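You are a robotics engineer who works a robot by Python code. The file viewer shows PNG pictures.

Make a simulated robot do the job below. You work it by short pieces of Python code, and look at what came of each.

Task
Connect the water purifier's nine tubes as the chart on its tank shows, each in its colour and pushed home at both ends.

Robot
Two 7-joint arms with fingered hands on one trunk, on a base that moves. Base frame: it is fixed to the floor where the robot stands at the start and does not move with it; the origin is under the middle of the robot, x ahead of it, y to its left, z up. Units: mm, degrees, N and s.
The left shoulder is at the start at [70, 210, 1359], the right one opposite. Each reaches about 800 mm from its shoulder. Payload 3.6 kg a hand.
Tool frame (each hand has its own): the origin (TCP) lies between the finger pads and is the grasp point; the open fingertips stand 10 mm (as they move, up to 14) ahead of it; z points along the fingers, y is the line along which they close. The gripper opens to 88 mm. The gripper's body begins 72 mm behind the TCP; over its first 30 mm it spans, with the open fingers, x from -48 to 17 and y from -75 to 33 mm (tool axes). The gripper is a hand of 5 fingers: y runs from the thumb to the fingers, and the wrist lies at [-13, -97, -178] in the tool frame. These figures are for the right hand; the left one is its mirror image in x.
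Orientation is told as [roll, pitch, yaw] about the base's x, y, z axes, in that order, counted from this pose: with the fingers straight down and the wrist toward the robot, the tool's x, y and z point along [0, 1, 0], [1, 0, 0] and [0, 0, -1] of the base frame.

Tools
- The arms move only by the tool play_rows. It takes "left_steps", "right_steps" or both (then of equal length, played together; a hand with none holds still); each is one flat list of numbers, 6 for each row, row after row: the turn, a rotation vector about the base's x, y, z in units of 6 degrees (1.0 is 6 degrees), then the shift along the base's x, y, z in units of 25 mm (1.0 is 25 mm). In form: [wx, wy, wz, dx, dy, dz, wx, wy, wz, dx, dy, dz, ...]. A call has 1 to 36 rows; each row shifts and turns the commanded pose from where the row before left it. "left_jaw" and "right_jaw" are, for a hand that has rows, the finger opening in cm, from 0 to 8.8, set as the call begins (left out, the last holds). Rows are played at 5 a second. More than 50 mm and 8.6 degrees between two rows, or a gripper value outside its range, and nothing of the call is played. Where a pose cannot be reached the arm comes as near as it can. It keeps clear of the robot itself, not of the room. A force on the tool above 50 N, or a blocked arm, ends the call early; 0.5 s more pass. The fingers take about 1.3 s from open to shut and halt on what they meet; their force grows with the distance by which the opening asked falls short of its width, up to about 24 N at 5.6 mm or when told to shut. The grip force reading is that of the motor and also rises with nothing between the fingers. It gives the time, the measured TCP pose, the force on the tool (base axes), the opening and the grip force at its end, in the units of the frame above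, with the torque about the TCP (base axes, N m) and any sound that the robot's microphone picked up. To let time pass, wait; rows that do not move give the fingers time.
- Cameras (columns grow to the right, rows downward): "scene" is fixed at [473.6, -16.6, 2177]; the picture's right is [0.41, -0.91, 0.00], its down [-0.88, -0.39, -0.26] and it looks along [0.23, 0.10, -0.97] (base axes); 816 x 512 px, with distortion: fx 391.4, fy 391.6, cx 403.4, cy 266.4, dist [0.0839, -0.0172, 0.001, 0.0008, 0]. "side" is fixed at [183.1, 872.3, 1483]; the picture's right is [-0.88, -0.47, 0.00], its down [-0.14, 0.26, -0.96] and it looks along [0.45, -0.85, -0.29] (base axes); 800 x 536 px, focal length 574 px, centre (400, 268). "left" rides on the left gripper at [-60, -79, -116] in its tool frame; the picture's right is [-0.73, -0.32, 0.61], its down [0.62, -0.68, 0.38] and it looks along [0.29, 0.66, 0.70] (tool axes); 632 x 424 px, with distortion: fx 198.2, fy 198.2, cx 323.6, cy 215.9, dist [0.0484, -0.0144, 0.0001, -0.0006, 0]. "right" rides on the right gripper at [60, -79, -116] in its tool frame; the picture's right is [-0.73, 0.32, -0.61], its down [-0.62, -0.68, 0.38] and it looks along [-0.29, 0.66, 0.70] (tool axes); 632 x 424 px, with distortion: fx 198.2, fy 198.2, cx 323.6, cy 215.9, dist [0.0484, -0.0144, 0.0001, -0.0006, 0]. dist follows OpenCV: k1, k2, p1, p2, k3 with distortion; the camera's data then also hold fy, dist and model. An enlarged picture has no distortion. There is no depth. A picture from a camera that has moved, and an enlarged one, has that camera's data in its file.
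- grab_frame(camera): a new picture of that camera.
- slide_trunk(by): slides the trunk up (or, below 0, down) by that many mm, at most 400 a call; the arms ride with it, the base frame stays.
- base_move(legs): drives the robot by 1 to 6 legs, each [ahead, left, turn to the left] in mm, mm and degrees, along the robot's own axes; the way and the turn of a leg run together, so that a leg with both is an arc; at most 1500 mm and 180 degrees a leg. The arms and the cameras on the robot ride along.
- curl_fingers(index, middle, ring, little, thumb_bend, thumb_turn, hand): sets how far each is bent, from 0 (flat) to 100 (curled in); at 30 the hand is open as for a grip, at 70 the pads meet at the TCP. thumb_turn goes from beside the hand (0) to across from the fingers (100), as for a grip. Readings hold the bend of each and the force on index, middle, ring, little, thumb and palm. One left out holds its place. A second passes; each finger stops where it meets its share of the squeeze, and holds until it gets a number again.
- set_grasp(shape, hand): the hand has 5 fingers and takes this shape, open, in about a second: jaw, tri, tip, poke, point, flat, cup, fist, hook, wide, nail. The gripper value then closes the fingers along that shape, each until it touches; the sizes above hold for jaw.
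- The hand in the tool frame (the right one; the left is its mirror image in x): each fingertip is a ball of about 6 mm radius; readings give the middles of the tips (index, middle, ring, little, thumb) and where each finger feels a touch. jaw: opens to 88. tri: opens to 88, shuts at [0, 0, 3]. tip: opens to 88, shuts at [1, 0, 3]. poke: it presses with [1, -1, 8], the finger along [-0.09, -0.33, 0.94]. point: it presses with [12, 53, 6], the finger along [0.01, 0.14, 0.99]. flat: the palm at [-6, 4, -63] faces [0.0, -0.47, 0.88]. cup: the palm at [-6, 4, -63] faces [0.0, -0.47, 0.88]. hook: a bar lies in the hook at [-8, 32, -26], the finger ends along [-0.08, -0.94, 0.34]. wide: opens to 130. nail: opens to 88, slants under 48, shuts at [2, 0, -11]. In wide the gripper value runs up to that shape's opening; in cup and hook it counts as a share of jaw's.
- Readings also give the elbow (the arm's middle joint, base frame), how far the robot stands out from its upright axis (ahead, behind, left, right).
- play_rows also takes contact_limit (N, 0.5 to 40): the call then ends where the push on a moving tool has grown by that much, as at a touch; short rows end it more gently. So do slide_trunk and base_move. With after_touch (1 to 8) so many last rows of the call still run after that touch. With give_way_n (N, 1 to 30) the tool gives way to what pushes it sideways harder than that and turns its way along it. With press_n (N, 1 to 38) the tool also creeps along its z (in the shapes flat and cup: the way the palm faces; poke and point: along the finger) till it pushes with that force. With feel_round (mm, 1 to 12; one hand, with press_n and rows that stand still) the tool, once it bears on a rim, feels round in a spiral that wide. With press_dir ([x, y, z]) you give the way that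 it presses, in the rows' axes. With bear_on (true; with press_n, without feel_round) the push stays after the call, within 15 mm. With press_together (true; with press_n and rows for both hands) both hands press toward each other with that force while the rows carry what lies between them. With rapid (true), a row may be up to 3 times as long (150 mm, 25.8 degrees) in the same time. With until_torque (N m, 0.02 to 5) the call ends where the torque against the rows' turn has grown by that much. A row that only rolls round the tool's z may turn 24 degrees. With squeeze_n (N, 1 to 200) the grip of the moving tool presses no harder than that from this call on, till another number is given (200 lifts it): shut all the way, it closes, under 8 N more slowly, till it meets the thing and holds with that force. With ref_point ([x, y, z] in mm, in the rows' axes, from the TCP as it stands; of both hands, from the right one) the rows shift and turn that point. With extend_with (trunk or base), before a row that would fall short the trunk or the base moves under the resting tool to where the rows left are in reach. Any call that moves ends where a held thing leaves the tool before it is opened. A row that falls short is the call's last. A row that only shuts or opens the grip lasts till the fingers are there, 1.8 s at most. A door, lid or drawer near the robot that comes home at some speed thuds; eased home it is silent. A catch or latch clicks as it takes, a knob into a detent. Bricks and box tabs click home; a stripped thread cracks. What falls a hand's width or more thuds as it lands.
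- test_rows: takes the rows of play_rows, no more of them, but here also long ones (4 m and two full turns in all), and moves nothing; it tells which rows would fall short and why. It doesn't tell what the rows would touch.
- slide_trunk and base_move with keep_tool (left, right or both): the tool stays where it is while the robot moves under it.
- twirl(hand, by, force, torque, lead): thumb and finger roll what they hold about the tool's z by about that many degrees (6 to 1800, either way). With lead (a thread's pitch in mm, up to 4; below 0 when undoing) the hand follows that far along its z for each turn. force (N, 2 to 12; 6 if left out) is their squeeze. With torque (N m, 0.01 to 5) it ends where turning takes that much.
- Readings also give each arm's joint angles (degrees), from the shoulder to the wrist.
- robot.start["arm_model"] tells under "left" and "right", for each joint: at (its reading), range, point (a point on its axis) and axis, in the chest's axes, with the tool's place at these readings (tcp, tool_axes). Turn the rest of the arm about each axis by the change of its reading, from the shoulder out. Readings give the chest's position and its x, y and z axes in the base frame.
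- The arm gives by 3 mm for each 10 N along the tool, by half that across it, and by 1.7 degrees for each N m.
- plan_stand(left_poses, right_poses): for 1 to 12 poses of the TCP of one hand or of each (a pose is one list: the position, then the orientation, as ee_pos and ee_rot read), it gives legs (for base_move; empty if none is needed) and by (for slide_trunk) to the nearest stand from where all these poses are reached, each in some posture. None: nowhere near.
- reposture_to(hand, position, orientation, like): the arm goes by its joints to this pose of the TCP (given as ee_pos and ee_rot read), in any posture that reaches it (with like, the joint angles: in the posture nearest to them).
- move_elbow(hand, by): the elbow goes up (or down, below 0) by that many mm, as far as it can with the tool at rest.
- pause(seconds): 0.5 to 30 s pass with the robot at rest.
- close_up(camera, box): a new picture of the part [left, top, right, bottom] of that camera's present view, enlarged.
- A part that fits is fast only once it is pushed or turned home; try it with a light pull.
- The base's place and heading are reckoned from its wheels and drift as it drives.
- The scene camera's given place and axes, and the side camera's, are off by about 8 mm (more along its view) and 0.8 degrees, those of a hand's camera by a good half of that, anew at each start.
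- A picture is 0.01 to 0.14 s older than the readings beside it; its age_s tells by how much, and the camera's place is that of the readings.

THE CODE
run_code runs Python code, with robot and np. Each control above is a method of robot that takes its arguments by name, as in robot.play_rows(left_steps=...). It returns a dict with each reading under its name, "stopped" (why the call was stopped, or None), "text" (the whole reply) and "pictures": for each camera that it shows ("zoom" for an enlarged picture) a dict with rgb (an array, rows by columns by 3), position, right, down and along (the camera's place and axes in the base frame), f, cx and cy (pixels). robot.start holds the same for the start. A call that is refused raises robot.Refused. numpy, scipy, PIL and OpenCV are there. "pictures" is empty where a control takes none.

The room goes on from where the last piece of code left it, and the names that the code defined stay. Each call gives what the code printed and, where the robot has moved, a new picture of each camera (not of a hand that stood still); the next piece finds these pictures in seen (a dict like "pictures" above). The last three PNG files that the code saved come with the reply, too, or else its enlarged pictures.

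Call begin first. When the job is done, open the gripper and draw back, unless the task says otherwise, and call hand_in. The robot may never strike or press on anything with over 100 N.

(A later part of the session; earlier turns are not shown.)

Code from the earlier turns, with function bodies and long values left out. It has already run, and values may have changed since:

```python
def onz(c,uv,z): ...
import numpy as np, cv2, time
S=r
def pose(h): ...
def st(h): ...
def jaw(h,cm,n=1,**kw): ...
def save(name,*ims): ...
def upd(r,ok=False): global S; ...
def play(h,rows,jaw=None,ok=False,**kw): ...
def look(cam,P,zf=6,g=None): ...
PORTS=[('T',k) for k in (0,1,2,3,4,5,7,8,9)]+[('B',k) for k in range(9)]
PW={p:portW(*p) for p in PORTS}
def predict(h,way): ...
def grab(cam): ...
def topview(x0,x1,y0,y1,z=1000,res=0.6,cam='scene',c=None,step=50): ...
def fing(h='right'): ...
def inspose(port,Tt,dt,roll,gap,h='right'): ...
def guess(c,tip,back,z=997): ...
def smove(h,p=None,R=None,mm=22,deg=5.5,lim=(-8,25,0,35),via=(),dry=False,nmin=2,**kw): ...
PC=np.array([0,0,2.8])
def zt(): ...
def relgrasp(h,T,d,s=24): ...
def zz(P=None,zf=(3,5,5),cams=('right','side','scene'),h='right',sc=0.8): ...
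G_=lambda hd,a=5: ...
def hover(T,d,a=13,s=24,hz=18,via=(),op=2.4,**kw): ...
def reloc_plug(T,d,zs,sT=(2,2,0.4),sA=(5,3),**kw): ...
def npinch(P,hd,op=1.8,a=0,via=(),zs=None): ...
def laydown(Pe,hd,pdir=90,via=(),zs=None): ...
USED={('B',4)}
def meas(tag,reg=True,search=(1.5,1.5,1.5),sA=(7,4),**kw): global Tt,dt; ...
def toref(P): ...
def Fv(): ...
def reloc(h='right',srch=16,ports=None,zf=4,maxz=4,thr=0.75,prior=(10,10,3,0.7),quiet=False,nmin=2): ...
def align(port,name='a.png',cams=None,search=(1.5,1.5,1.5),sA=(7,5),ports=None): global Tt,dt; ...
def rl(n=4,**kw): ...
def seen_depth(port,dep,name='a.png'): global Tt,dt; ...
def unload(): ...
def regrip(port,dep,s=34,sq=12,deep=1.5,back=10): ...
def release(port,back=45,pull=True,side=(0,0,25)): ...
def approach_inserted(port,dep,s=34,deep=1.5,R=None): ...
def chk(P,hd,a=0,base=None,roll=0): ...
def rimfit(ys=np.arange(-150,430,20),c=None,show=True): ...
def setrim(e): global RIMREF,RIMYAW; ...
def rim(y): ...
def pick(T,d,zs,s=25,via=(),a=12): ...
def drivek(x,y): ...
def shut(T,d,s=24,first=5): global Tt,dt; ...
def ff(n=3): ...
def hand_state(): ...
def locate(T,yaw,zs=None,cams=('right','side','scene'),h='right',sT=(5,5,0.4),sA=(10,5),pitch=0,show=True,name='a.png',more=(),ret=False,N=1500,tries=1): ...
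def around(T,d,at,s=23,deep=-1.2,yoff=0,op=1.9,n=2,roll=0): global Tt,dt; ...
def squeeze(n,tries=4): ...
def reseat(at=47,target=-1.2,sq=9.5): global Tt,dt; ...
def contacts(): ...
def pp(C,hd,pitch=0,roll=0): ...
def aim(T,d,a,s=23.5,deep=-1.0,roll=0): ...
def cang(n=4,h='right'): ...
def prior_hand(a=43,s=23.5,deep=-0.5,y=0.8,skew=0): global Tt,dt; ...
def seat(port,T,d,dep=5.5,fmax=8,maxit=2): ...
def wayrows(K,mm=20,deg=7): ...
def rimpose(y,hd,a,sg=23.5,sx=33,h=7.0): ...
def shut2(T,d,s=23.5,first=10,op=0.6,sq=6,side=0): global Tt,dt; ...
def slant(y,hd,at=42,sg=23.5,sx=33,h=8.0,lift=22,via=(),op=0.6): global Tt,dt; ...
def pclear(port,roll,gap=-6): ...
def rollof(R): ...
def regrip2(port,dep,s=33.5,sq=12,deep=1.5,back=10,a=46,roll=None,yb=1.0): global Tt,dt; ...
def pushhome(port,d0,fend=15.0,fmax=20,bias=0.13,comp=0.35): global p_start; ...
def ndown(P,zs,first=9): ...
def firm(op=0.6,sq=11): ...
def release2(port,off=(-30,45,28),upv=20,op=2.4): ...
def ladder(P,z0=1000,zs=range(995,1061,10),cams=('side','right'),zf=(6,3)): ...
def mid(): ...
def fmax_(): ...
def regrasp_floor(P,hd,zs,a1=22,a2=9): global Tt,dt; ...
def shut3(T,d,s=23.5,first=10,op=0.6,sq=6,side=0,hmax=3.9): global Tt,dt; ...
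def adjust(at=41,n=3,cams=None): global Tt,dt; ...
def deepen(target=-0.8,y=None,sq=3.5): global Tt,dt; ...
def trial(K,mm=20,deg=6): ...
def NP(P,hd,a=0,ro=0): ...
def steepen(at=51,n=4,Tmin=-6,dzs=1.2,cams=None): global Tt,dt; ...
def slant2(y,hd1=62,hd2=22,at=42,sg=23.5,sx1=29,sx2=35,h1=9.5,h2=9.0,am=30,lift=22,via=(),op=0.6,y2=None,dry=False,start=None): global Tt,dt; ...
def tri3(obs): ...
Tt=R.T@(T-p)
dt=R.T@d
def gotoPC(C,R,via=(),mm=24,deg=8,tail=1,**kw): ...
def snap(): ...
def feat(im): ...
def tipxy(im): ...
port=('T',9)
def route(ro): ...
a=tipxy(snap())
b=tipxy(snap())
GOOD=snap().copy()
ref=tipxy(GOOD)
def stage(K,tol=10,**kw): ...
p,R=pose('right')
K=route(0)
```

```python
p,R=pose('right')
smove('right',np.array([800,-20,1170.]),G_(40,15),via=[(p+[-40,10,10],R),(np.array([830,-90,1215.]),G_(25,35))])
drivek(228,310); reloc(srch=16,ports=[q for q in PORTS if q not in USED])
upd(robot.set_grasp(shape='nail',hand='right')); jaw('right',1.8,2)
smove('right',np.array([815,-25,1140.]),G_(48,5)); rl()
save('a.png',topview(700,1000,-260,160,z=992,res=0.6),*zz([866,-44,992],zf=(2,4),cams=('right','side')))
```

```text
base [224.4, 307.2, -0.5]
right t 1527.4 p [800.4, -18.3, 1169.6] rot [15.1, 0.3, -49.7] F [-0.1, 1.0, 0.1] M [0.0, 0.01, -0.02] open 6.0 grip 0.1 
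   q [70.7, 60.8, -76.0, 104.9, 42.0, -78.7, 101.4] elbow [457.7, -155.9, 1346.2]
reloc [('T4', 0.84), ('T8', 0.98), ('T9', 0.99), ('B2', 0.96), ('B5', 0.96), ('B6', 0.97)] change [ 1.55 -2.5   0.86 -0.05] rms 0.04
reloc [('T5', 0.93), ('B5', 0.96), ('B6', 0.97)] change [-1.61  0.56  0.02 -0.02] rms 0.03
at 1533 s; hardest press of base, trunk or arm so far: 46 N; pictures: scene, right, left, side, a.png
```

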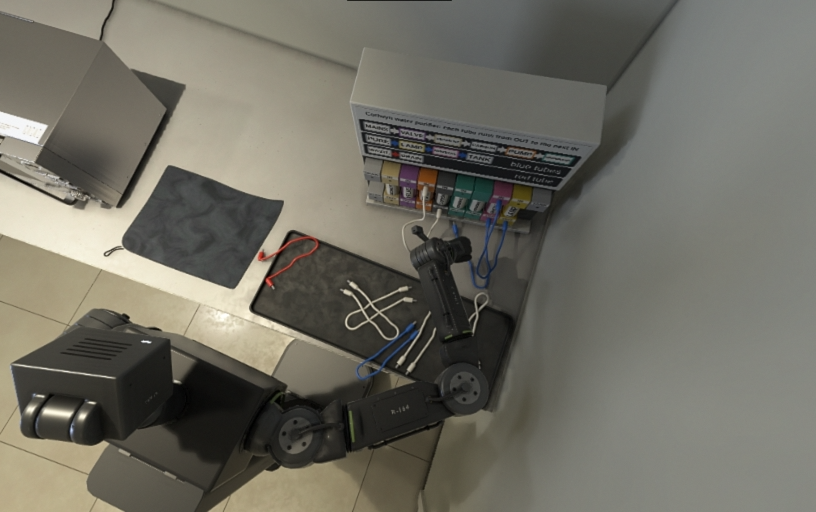

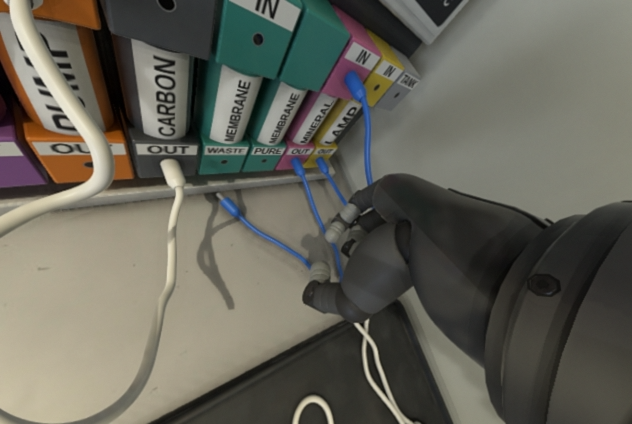

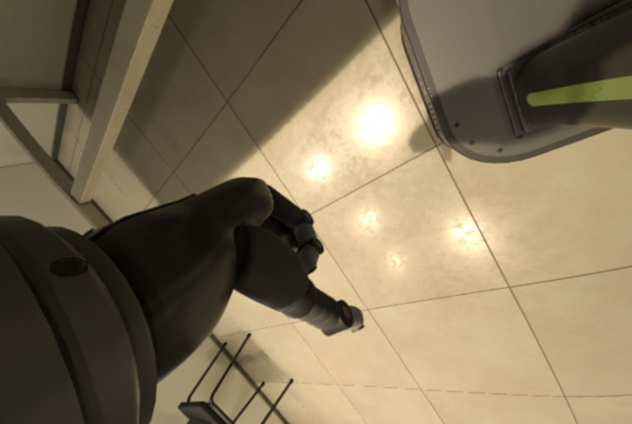

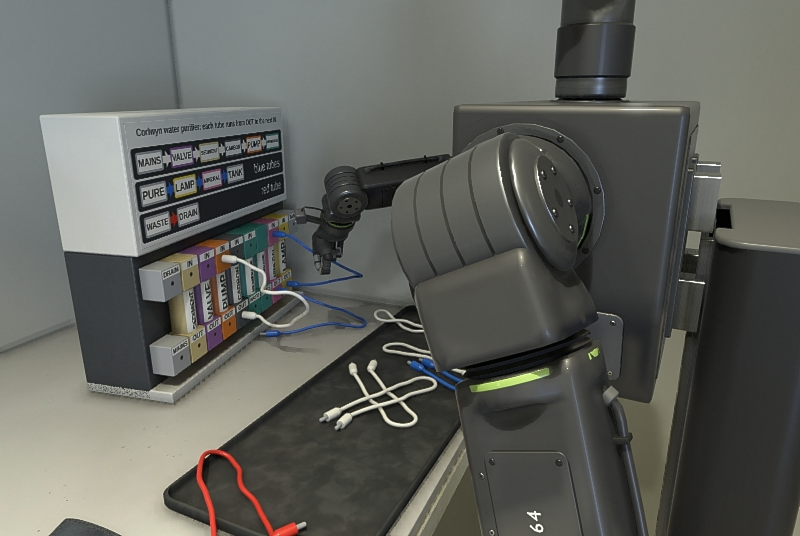

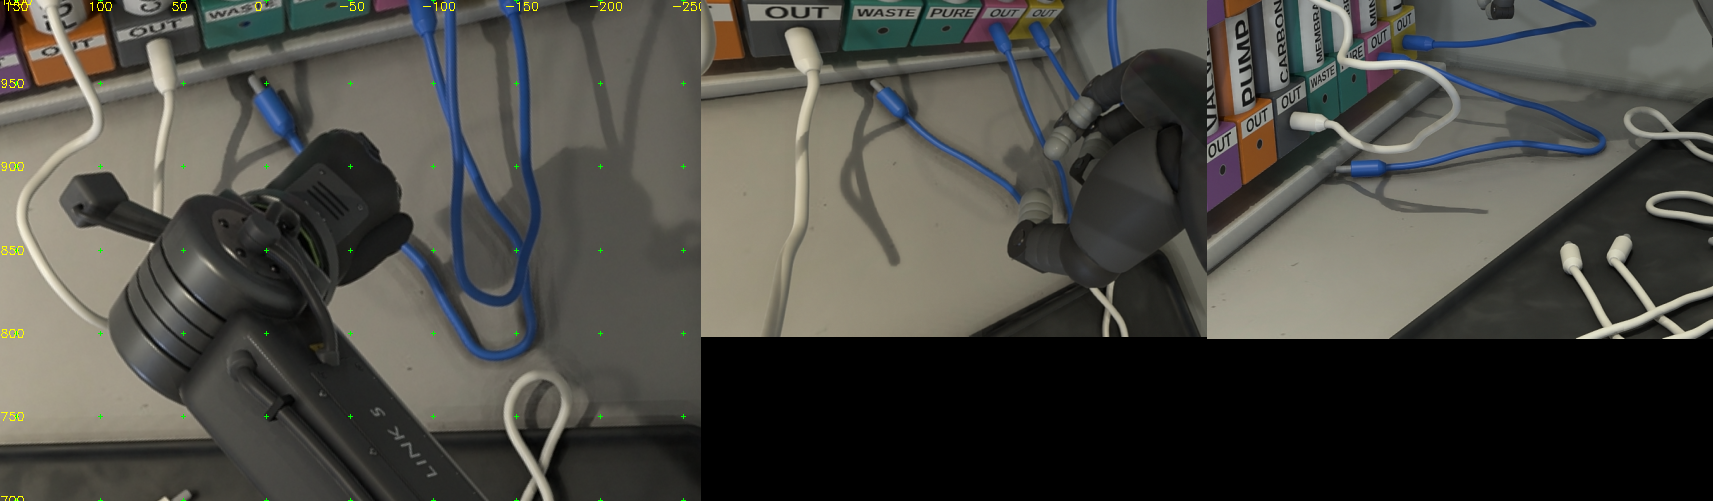

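```python
g=grab('right'); im=g['rgb'].astype(int); pts=[]
for u in range(244,300,6):
    col=im[215:280,u]; m=(col[:,2]-col[:,0]>45); v=215+np.where(m)[0].mean(); pts.append(onz(g,(u,v),zt()+3.5))
pts=np.array(pts); print(np.round(pts,1))
i=np.argmin(abs(pts[:,0]-876)); P=pts[i]; hd=np.degrees(np.arctan2(*(pts[i-1]-pts[i+1])[[1,0]])); print(P,hd)
npinch(P,hd-6,op=1.8,a=4)
smove('right',pose('right')[0]+[-4,-2,16],mm=8); fing(); save('a.png',*zz(zf=(2.5,5,4)))
```

```text
[[911.5 -20.3 992.3]
 [902.6 -27.2 992.3]
 [895.1 -34.4 992.3]
 [888.2 -41.8 992.3]
 [882.8 -49.7 992.3]
 [877.2 -57.8 992.3]
 [870.  -65.7 992.3]
 [864.1 -74.2 992.3]
 [856.7 -82.4 992.3]
 [849.1 -90.8 992.3]]
[877.18 -57.81 992.31] 51.38192804754125
  >> stopped in row 8 (right hand): the force on the tool changed by as much as was asked; the commanded pose now lies on the row's line, as far along as the tool got
  tips [[3.6, 3.3, -11.2], [-7.2, -1.5, -48.8], [2.3, -9.3, -11.8]] touch [[3.9, 2.9, -5.1], [-0.8, -4.4, -4.8]] f [0.6, 0.0, 0.1, 0.0, 1.7, 0.0] open 0.0 grip 4.7 t 1541.7
  tips [[3.6, 3.3, -11.2], [-7.2, -1.5, -48.8], [2.3, -9.3, -11.8]] touch [] f [0.1, 0.1, 0.0, 0.1, 0.0, 0.0] open 0.0 grip 4.9 t 1543.2
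at 1543 s; hardest press of base, trunk or arm so far: 46 N; pictures: scene, right, side, a.png
```

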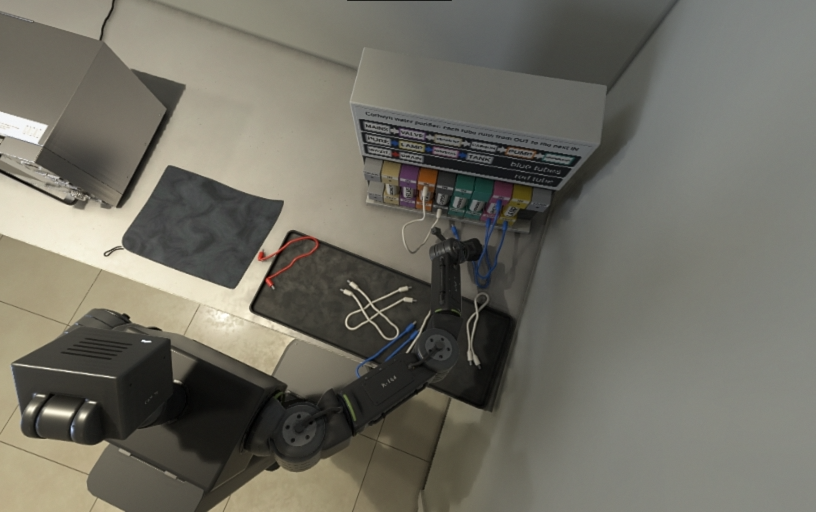

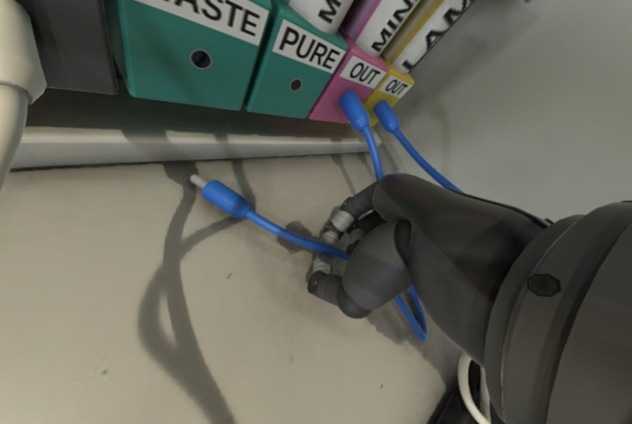

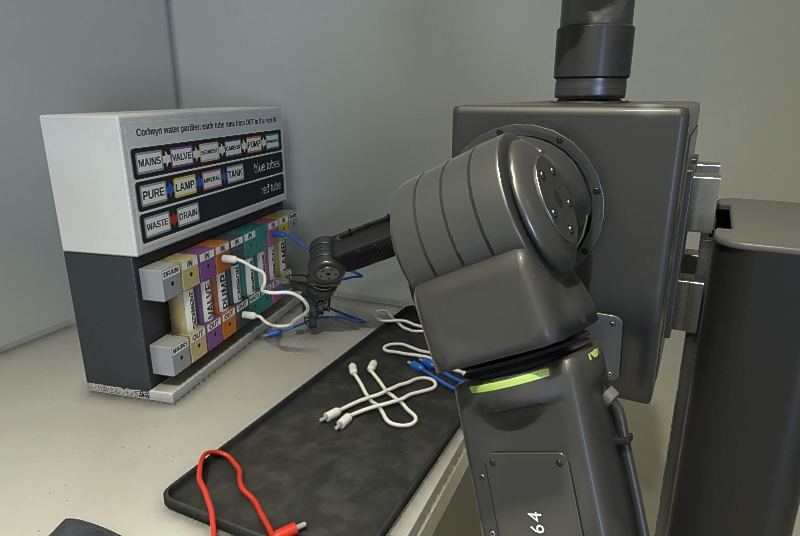

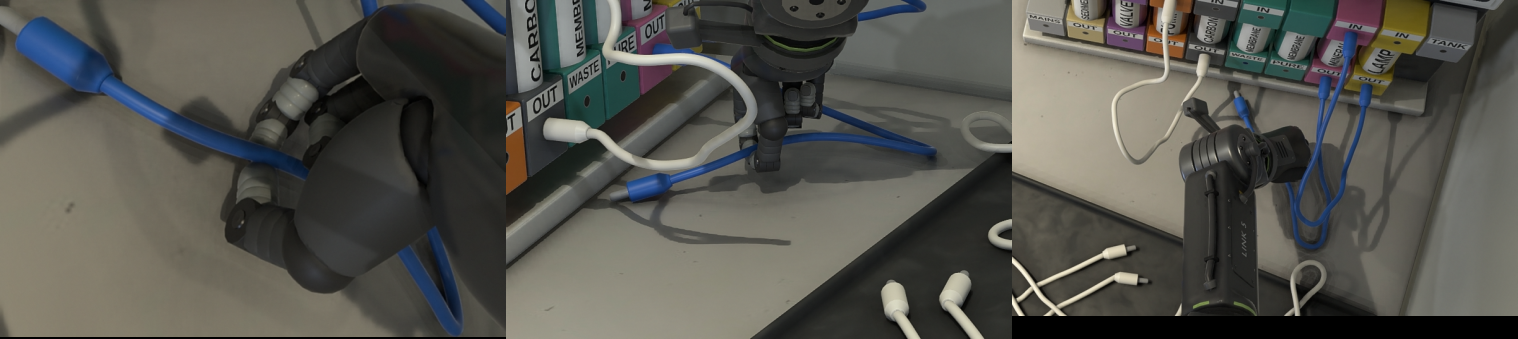

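```python
p,R=pose('right')
im=laydown((786,-55),80,90,via=[(p+[-25,5,22],G_(58,0))])
def findblue(g,P,rad=60,z=None):
    # rough plug pose from the blue mask in a top view
    return None
rl(); g=grab('right'); save('a.png',topview(700,1000,-260,160,z=996,res=0.6),g['rgb'])
```

```text
reloc [('B3', 0.98), ('B5', 0.94), ('B6', 0.95), ('T8', 0.98)] change [ 2.84  0.4  -0.27 -0.14] rms 0.04
at 1553 s; hardest press of base, trunk or arm so far: 46 N; pictures: scene, right, side, a.png
```

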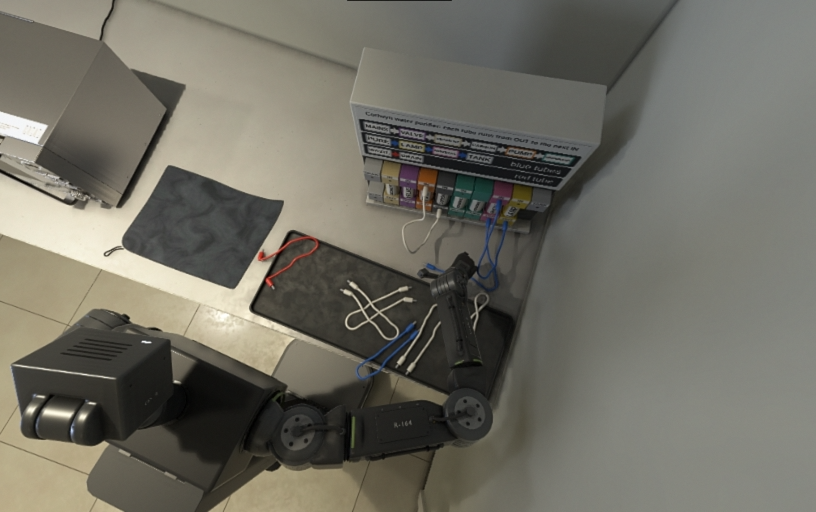

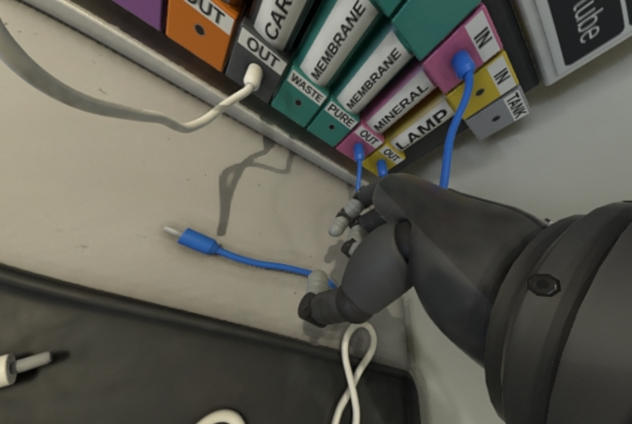

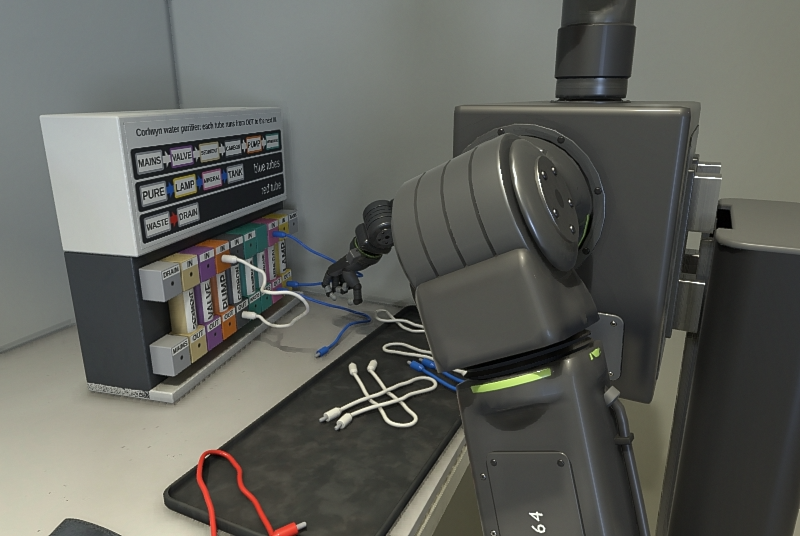

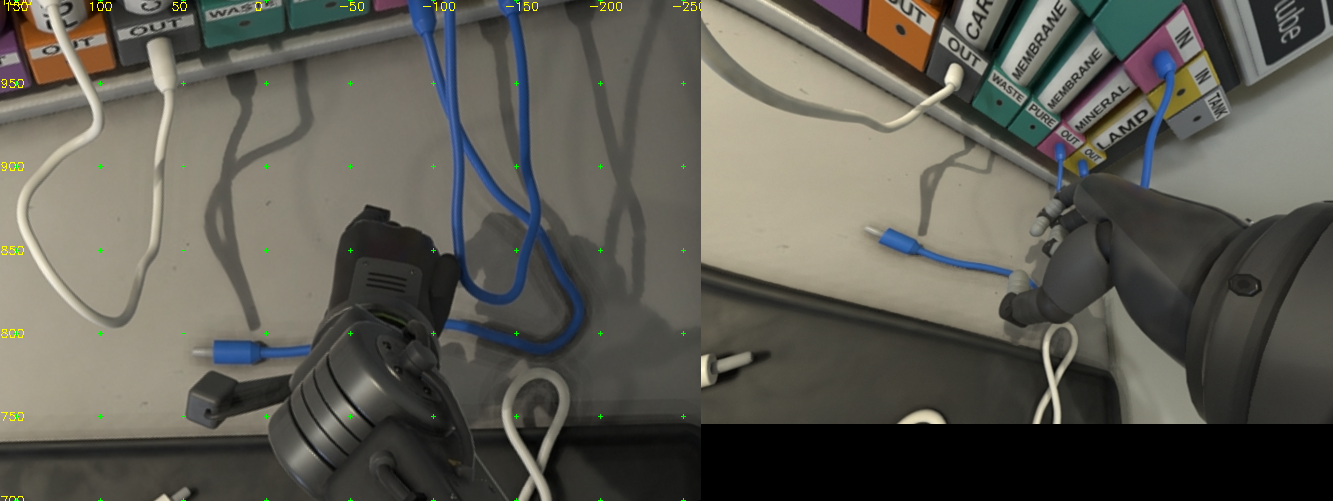

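```python
def tipxy(im):
    f=im.astype(np.float32); m=((f[...,2]-f[...,0])>30)&((f[...,2]-f[...,1])>15)
    n,lab=cv2.connectedComponents(m.astype(np.uint8)); sub=lab[170:260,330:460]; sub=sub[sub>0]
    if len(sub)==0: return np.full(3,np.nan)
    m=lab==np.bincount(sub).argmax(); ys,xs=np.where(m); x0=np.percentile(xs,0.5); sel=(xs>x0+15)&(xs<x0+45); sel2=(xs>x0+130)&(xs<x0+160)
    return np.array([x0,np.percentile(ys[sel],1),np.percentile(ys[sel2],1) if sel2.any() else np.nan])
t,yw=guess(g,(164,229),(218,248),zt()+7)
T,d=locate(t,yw,zt(),sT=(4,4,0.4),sA=(8,2),N=6000,name='b.png')
upd(robot.set_grasp(shape='tri',hand='right')); jaw('right',2.0,2)
hover(T,d,a=11,s=23.5,hz=17,op=2.0); rl(); T,d=reloc_plug(T,d,zt(),name='b.png'); print(relgrasp('right',T,d,23.5))
shut3(T,d,first=11,hmax=4.6)
h=1016.4-rim(5)[2]; print(h)
slant(5,60,h=h,sx=31,at=43)
p,R=pose('right'); print('PC',p+R@PC,Fv()); s0=snap(); print(tipxy(s0)); save('a.png',GOOD,s0)
```

```text
fit T [789.25  44.84 995.7 ] d [0.01 1.   0.01] yaw 89.4 pitch 0.5 ['right 67/75/77', 'side 57/67/69', 'scene 60/68/77']
reloc [('B3', 0.98), ('B2', 0.83), ('B5', 0.95), ('B6', 0.96)] change [-1.47  0.59  0.2   0.04] rms 0.11
fit T [788.56  45.28 995.47] d [0.02 1.   0.  ] yaw 89.0 pitch 0.1 ['right 50/50/77', 'side 53/59/69', 'scene 26/29/77']
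[-3.62 -2.75 17.17]
  >> stopped in row 7 (right hand): the force on the tool changed by as much as was asked; the commanded pose now lies on the row's line, as far along as the tool got
  rel at touch [0.7  0.87 2.52] PCz-Cz 2.3
  tips [[7.4, 12.1, 2.8], [-6.8, 10.9, 2.8], [-0.2, -10.7, 1.5]] touch [[7.5, 8.7, 4.3], [-8.9, 7.8, 5.9], [-0.3, -4.9, 3.1]] f [2.7, 6.3, 0.0, 0.0, 5.9, 0.0] open 9.9 grip 6.0 t 1562.8
9.559925725544304
  at rim I 2.4 M 4.6 T 6.2 o 9.6 t 1564.8 [-1.18  0.37  0.05]
  turned I 1.1 M 3.0 T 3.9 o 11.8 [0.7, -0.4, 2.4] [-1.8   0.26 -1.05]
  contact angles I 30 M -7 T 4 I 1.1 M 2.9 T 3.7 o 11.8 y [ 10.8  11.5 -10.1]
PC [ 734.03   11.86 1015.25] [ 0.23 -0.3   2.22]
[312. 140. 160.]
at 1567 s; hardest press of base, trunk or arm so far: 46 N; pictures: scene, right, side, b.png, a.png
```

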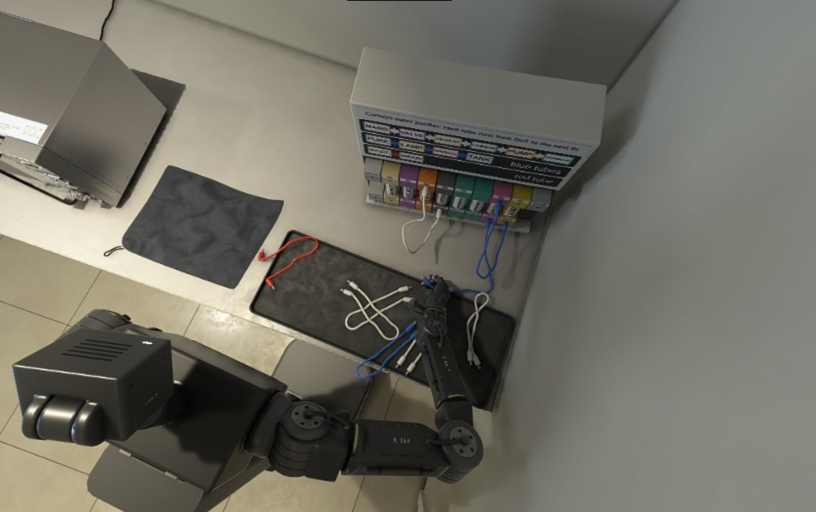

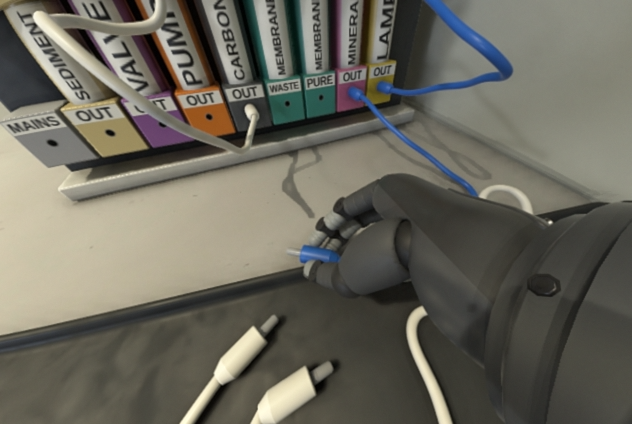

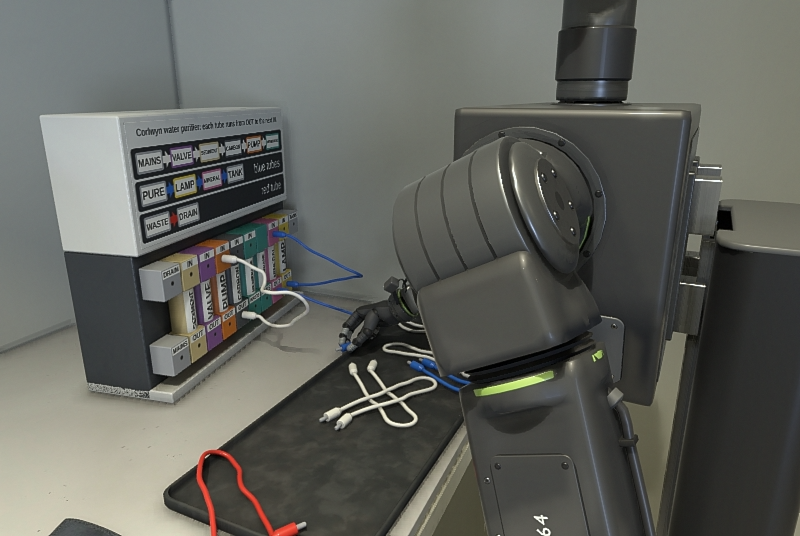

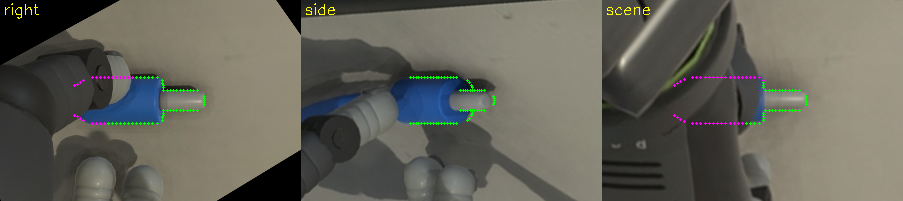

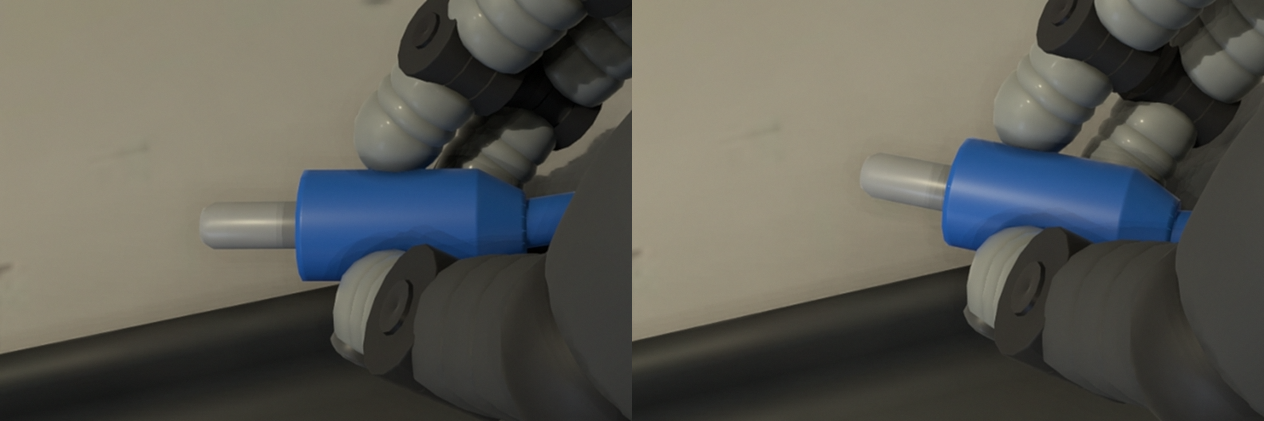

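```python
def watch(n=2,rows=8):
    out=[]
    for k in range(n+1):
        if k: play('right',[[0]*6]*rows)
        s=snap(); out.append(s); print('  ',S['time'],tipxy(s),ff())
    return out
play('right',[[0,0,0,0,0,3/25]]*2+[[0]*6]); w=watch(2); cang(3)
save('a.png',GOOD,w[0],w[-1])
```

```text
1569.7 [314. 144. 161.] I 0.6 M 2.7 T 2.9 o 9.1
   1571.5 [314. 144. 161.] I 0.6 M 2.6 T 2.8 o 9.1
   1573.1 [314. 144. 161.] I 0.6 M 2.7 T 2.9 o 9.1
  contact angles I 34 M -22 T 3 I 0.6 M 2.7 T 2.8 o 9.1 y [11.2 11.7 -9.7]
at 1574 s; hardest press of base, trunk or arm so far: 46 N; pictures: scene, right, side, a.png
```

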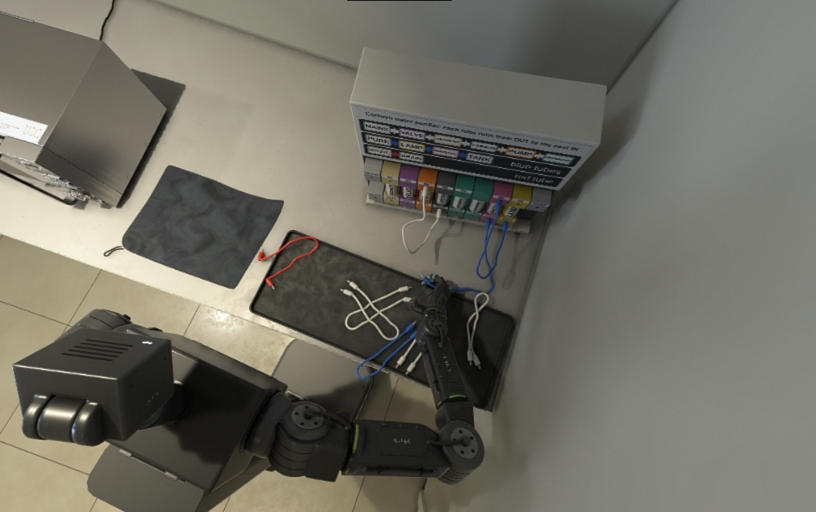

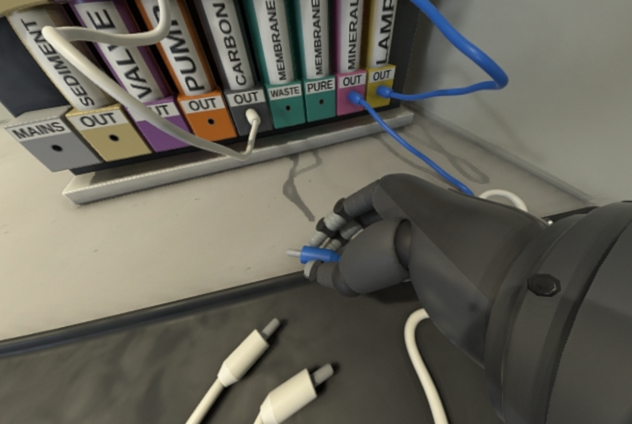

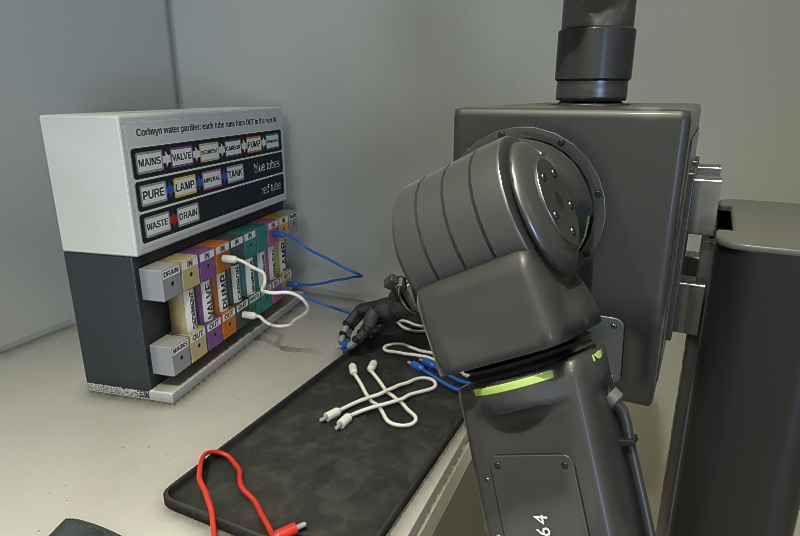

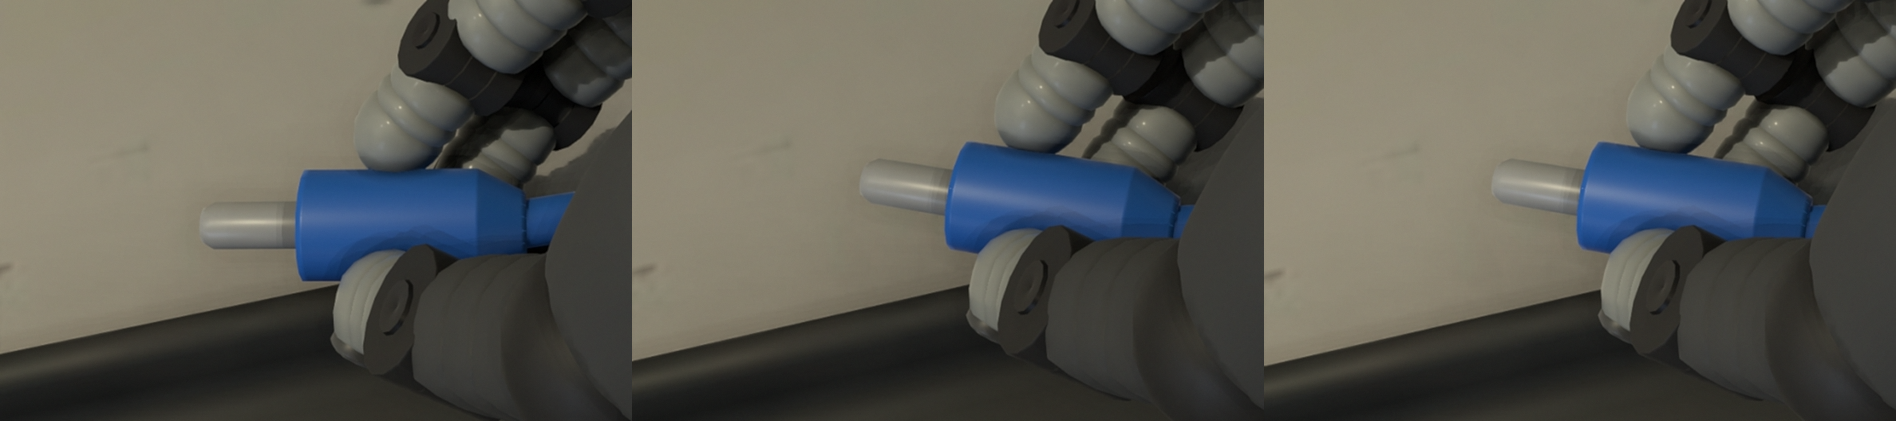

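```python
play('right',[[0]*6]*3,0.6,squeeze_n=7); w=watch(3,6); cang(3)
save('a.png',GOOD,w[0],w[-1])
```

```text
1574.4 [314. 144. 160.] I 1.5 M 2.9 T 4.0 o 9.4
   1575.9 [314. 144. 160.] I 1.5 M 2.8 T 4.2 o 9.4
   1577.4 [314. 145. 160.] I 1.6 M 2.8 T 4.0 o 9.5
   1578.9 [314.   146.   160.58] I 1.4 M 2.9 T 4.1 o 9.5
  contact angles I 22 M -26 T -0 I 1.4 M 3.1 T 4.0 o 9.5 y [11.2 11.7 -9.7]
at 1580 s; hardest press of base, trunk or arm so far: 46 N; pictures: scene, side, a.png
```

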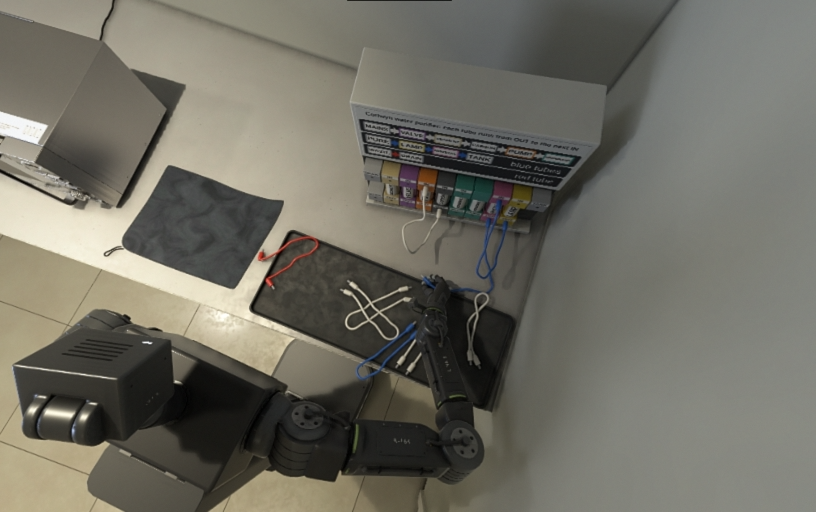

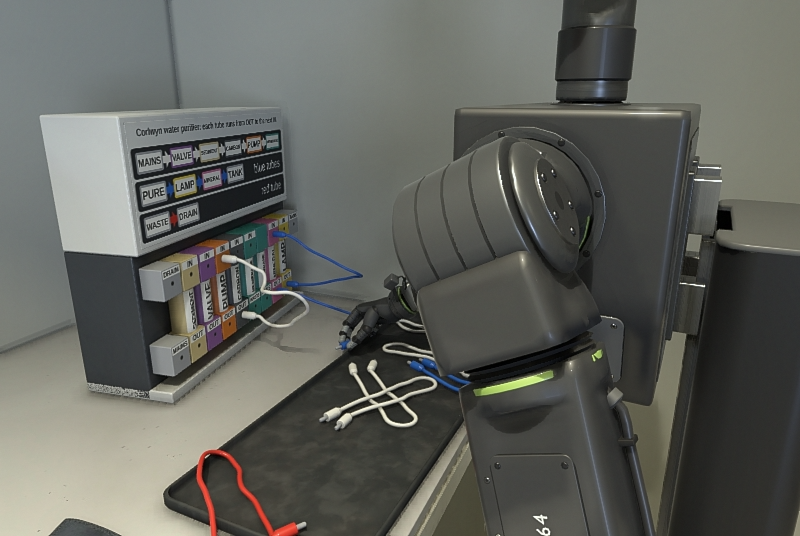

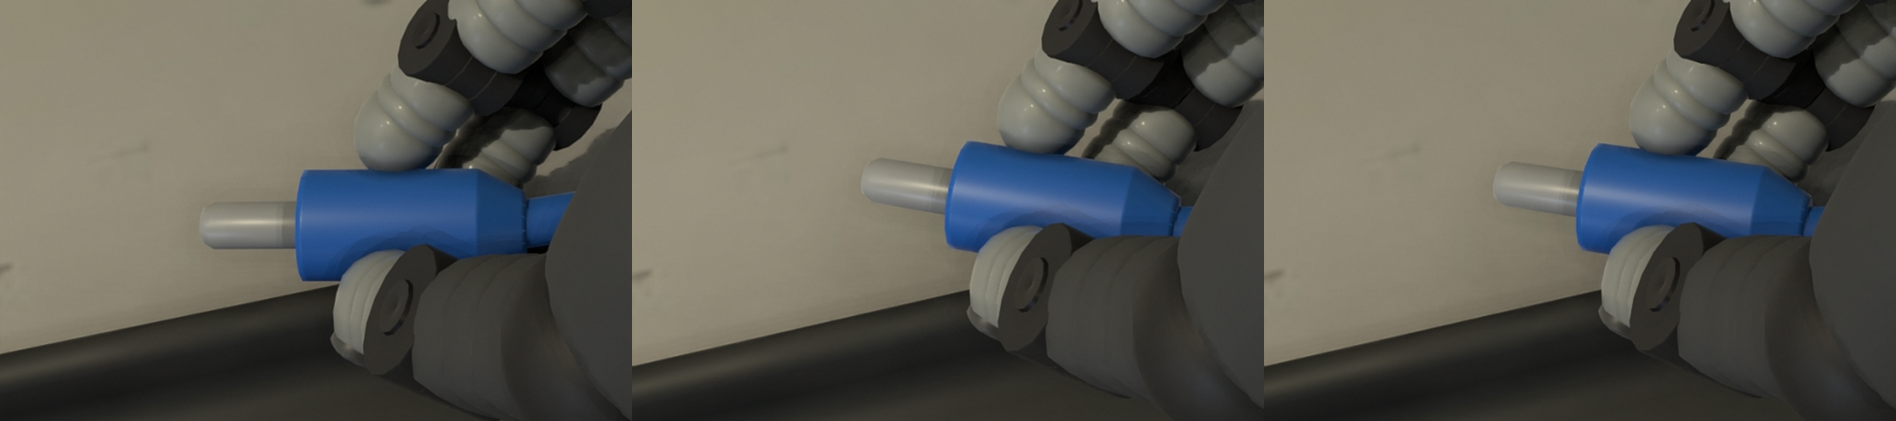

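```python
im=meas('air',search=(1.2,1.2,1.2),sA=(7,6))
def route(ro=0): return [pp((742,-50,1060),50,8),pp((742,-130,1110),32,15),pp((765,-190,1150),18,18),pp((850,-205,1190),14,10,ro),inspose(port,Tt,dt,ro,20)]
K=route(); p,R=pose('right'); print(trial([pose('right')]+K)); print(predict('right',K))
for k in K: print(predict('right',[k])[0])
```

```text
reloc [('B3', 0.99), ('B5', 0.96), ('B6', 0.97)] change [ 0.4  -1.23  0.35  0.01] rms 0.02
air t 1579.8 grip 5.5 [1.4, 3.1, 0.0, 0.1, 4.0, 0.0]
fit T [ 747.53   33.81 1017.08] d [ 0.42  0.91 -0.04] yaw 65.4 pitch -2.4 ['right 25/33/73', 'side 44/54/77', 'scene 41/42/75']
  in hand: tip [15.85  1.7  22.73] a 45.2 skew -5.0 s 25.1 y 3.9 deep -2.8
(24, 'every row is in reach')
(array([59.37, 93.38, 34.62, 29.93]), np.float64(1.0), array([ 59.69,  39.5 , -39.3 ,  53.09,  14.26, -56.24, 108.13]), array([ 516.29,  -87.48, 1287.49]))
[ 59.37  93.38 211.07  51.82]
[103.78 130.4  230.87  47.32]
[140.71 164.58 223.36  44.63]
[188.95 219.77 142.94  29.93]
[189.81 236.49  34.62  37.2 ]
at 1588 s; hardest press of base, trunk or arm so far: 46 N; pictures: scene, side, 4377_zoom.png, 4379_zoom.png, 4381_zoom.png
```

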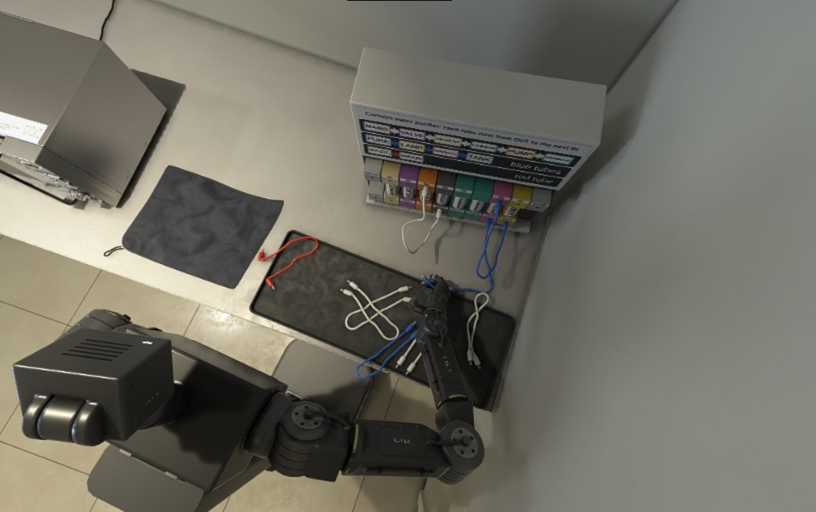

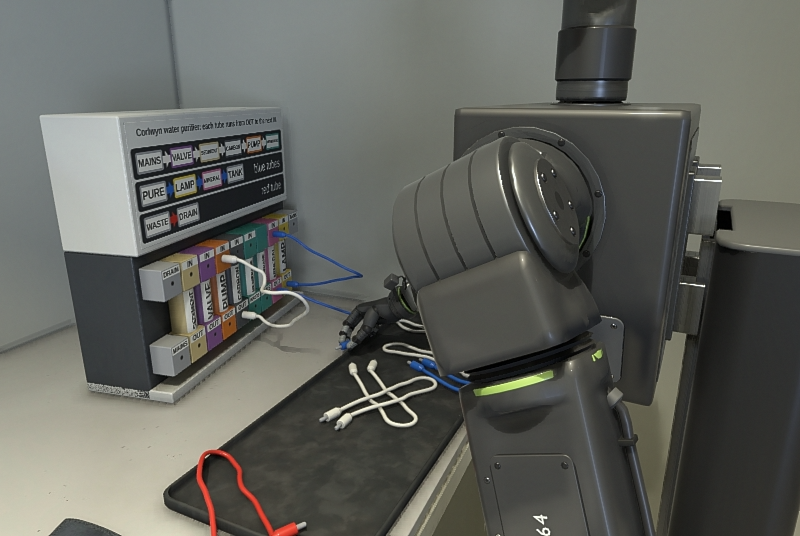

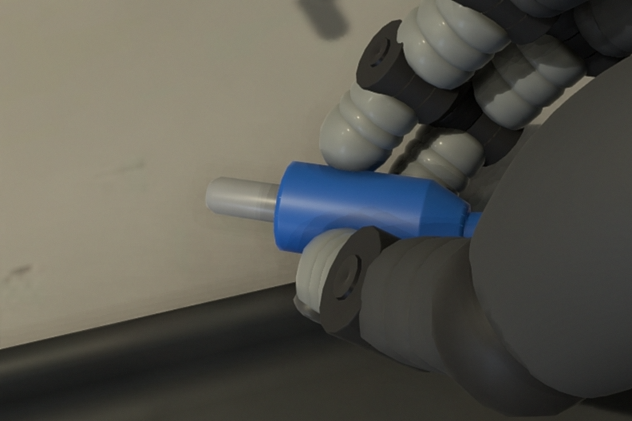

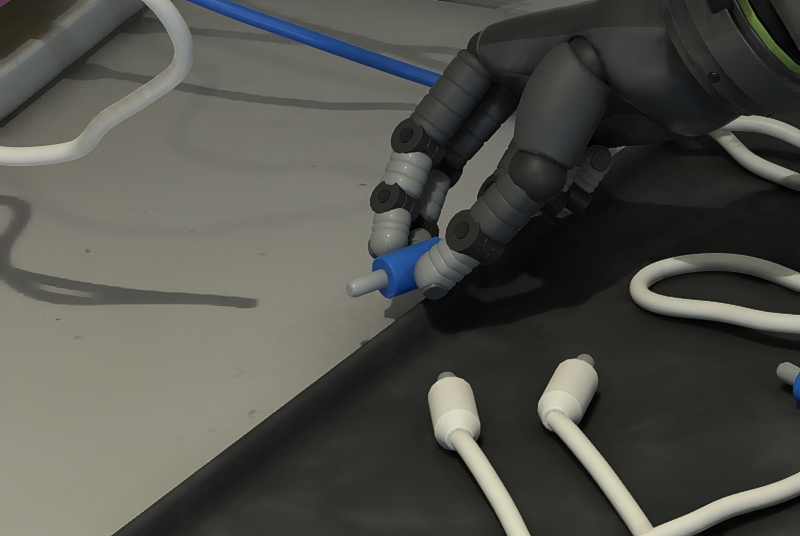

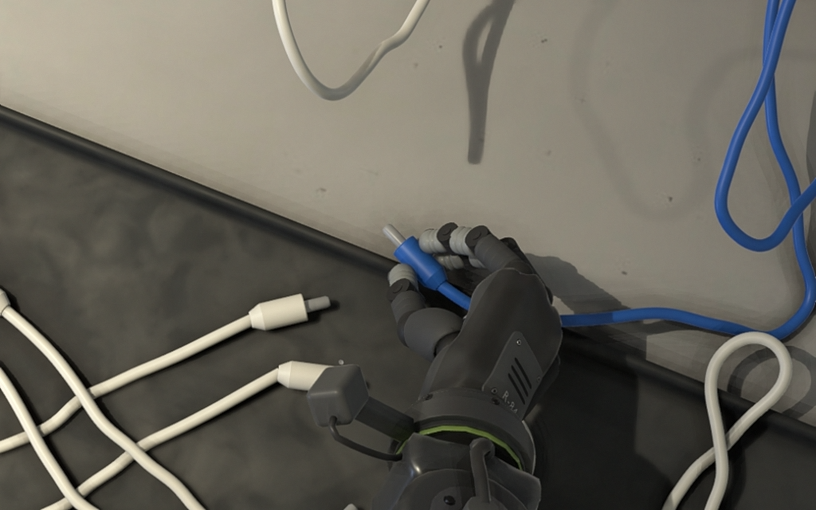

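```python
print(tipxy(snap())); play('right',[[0]*6]*3,0.6,squeeze_n=11); w=watch(2,5); cang(2)
save('a.png',GOOD,w[0],w[-1])
```

```text
[312. 149. 163.]
   1592.8 [310. 147. 159.] I 2.5 M 4.9 T 6.9 o 8.9
   1593.9 [309. 147. 160.] I 2.4 M 4.9 T 6.9 o 8.8
   1595.0 [309. 147. 160.] I 2.3 M 4.9 T 7.0 o 8.8
  contact angles I 48 M -16 T 13 I 2.4 M 4.9 T 6.8 o 8.8 y [ 9.5 11.8 -9. ]
at 1595 s; hardest press of base, trunk or arm so far: 46 N; pictures: scene, side, a.png
```

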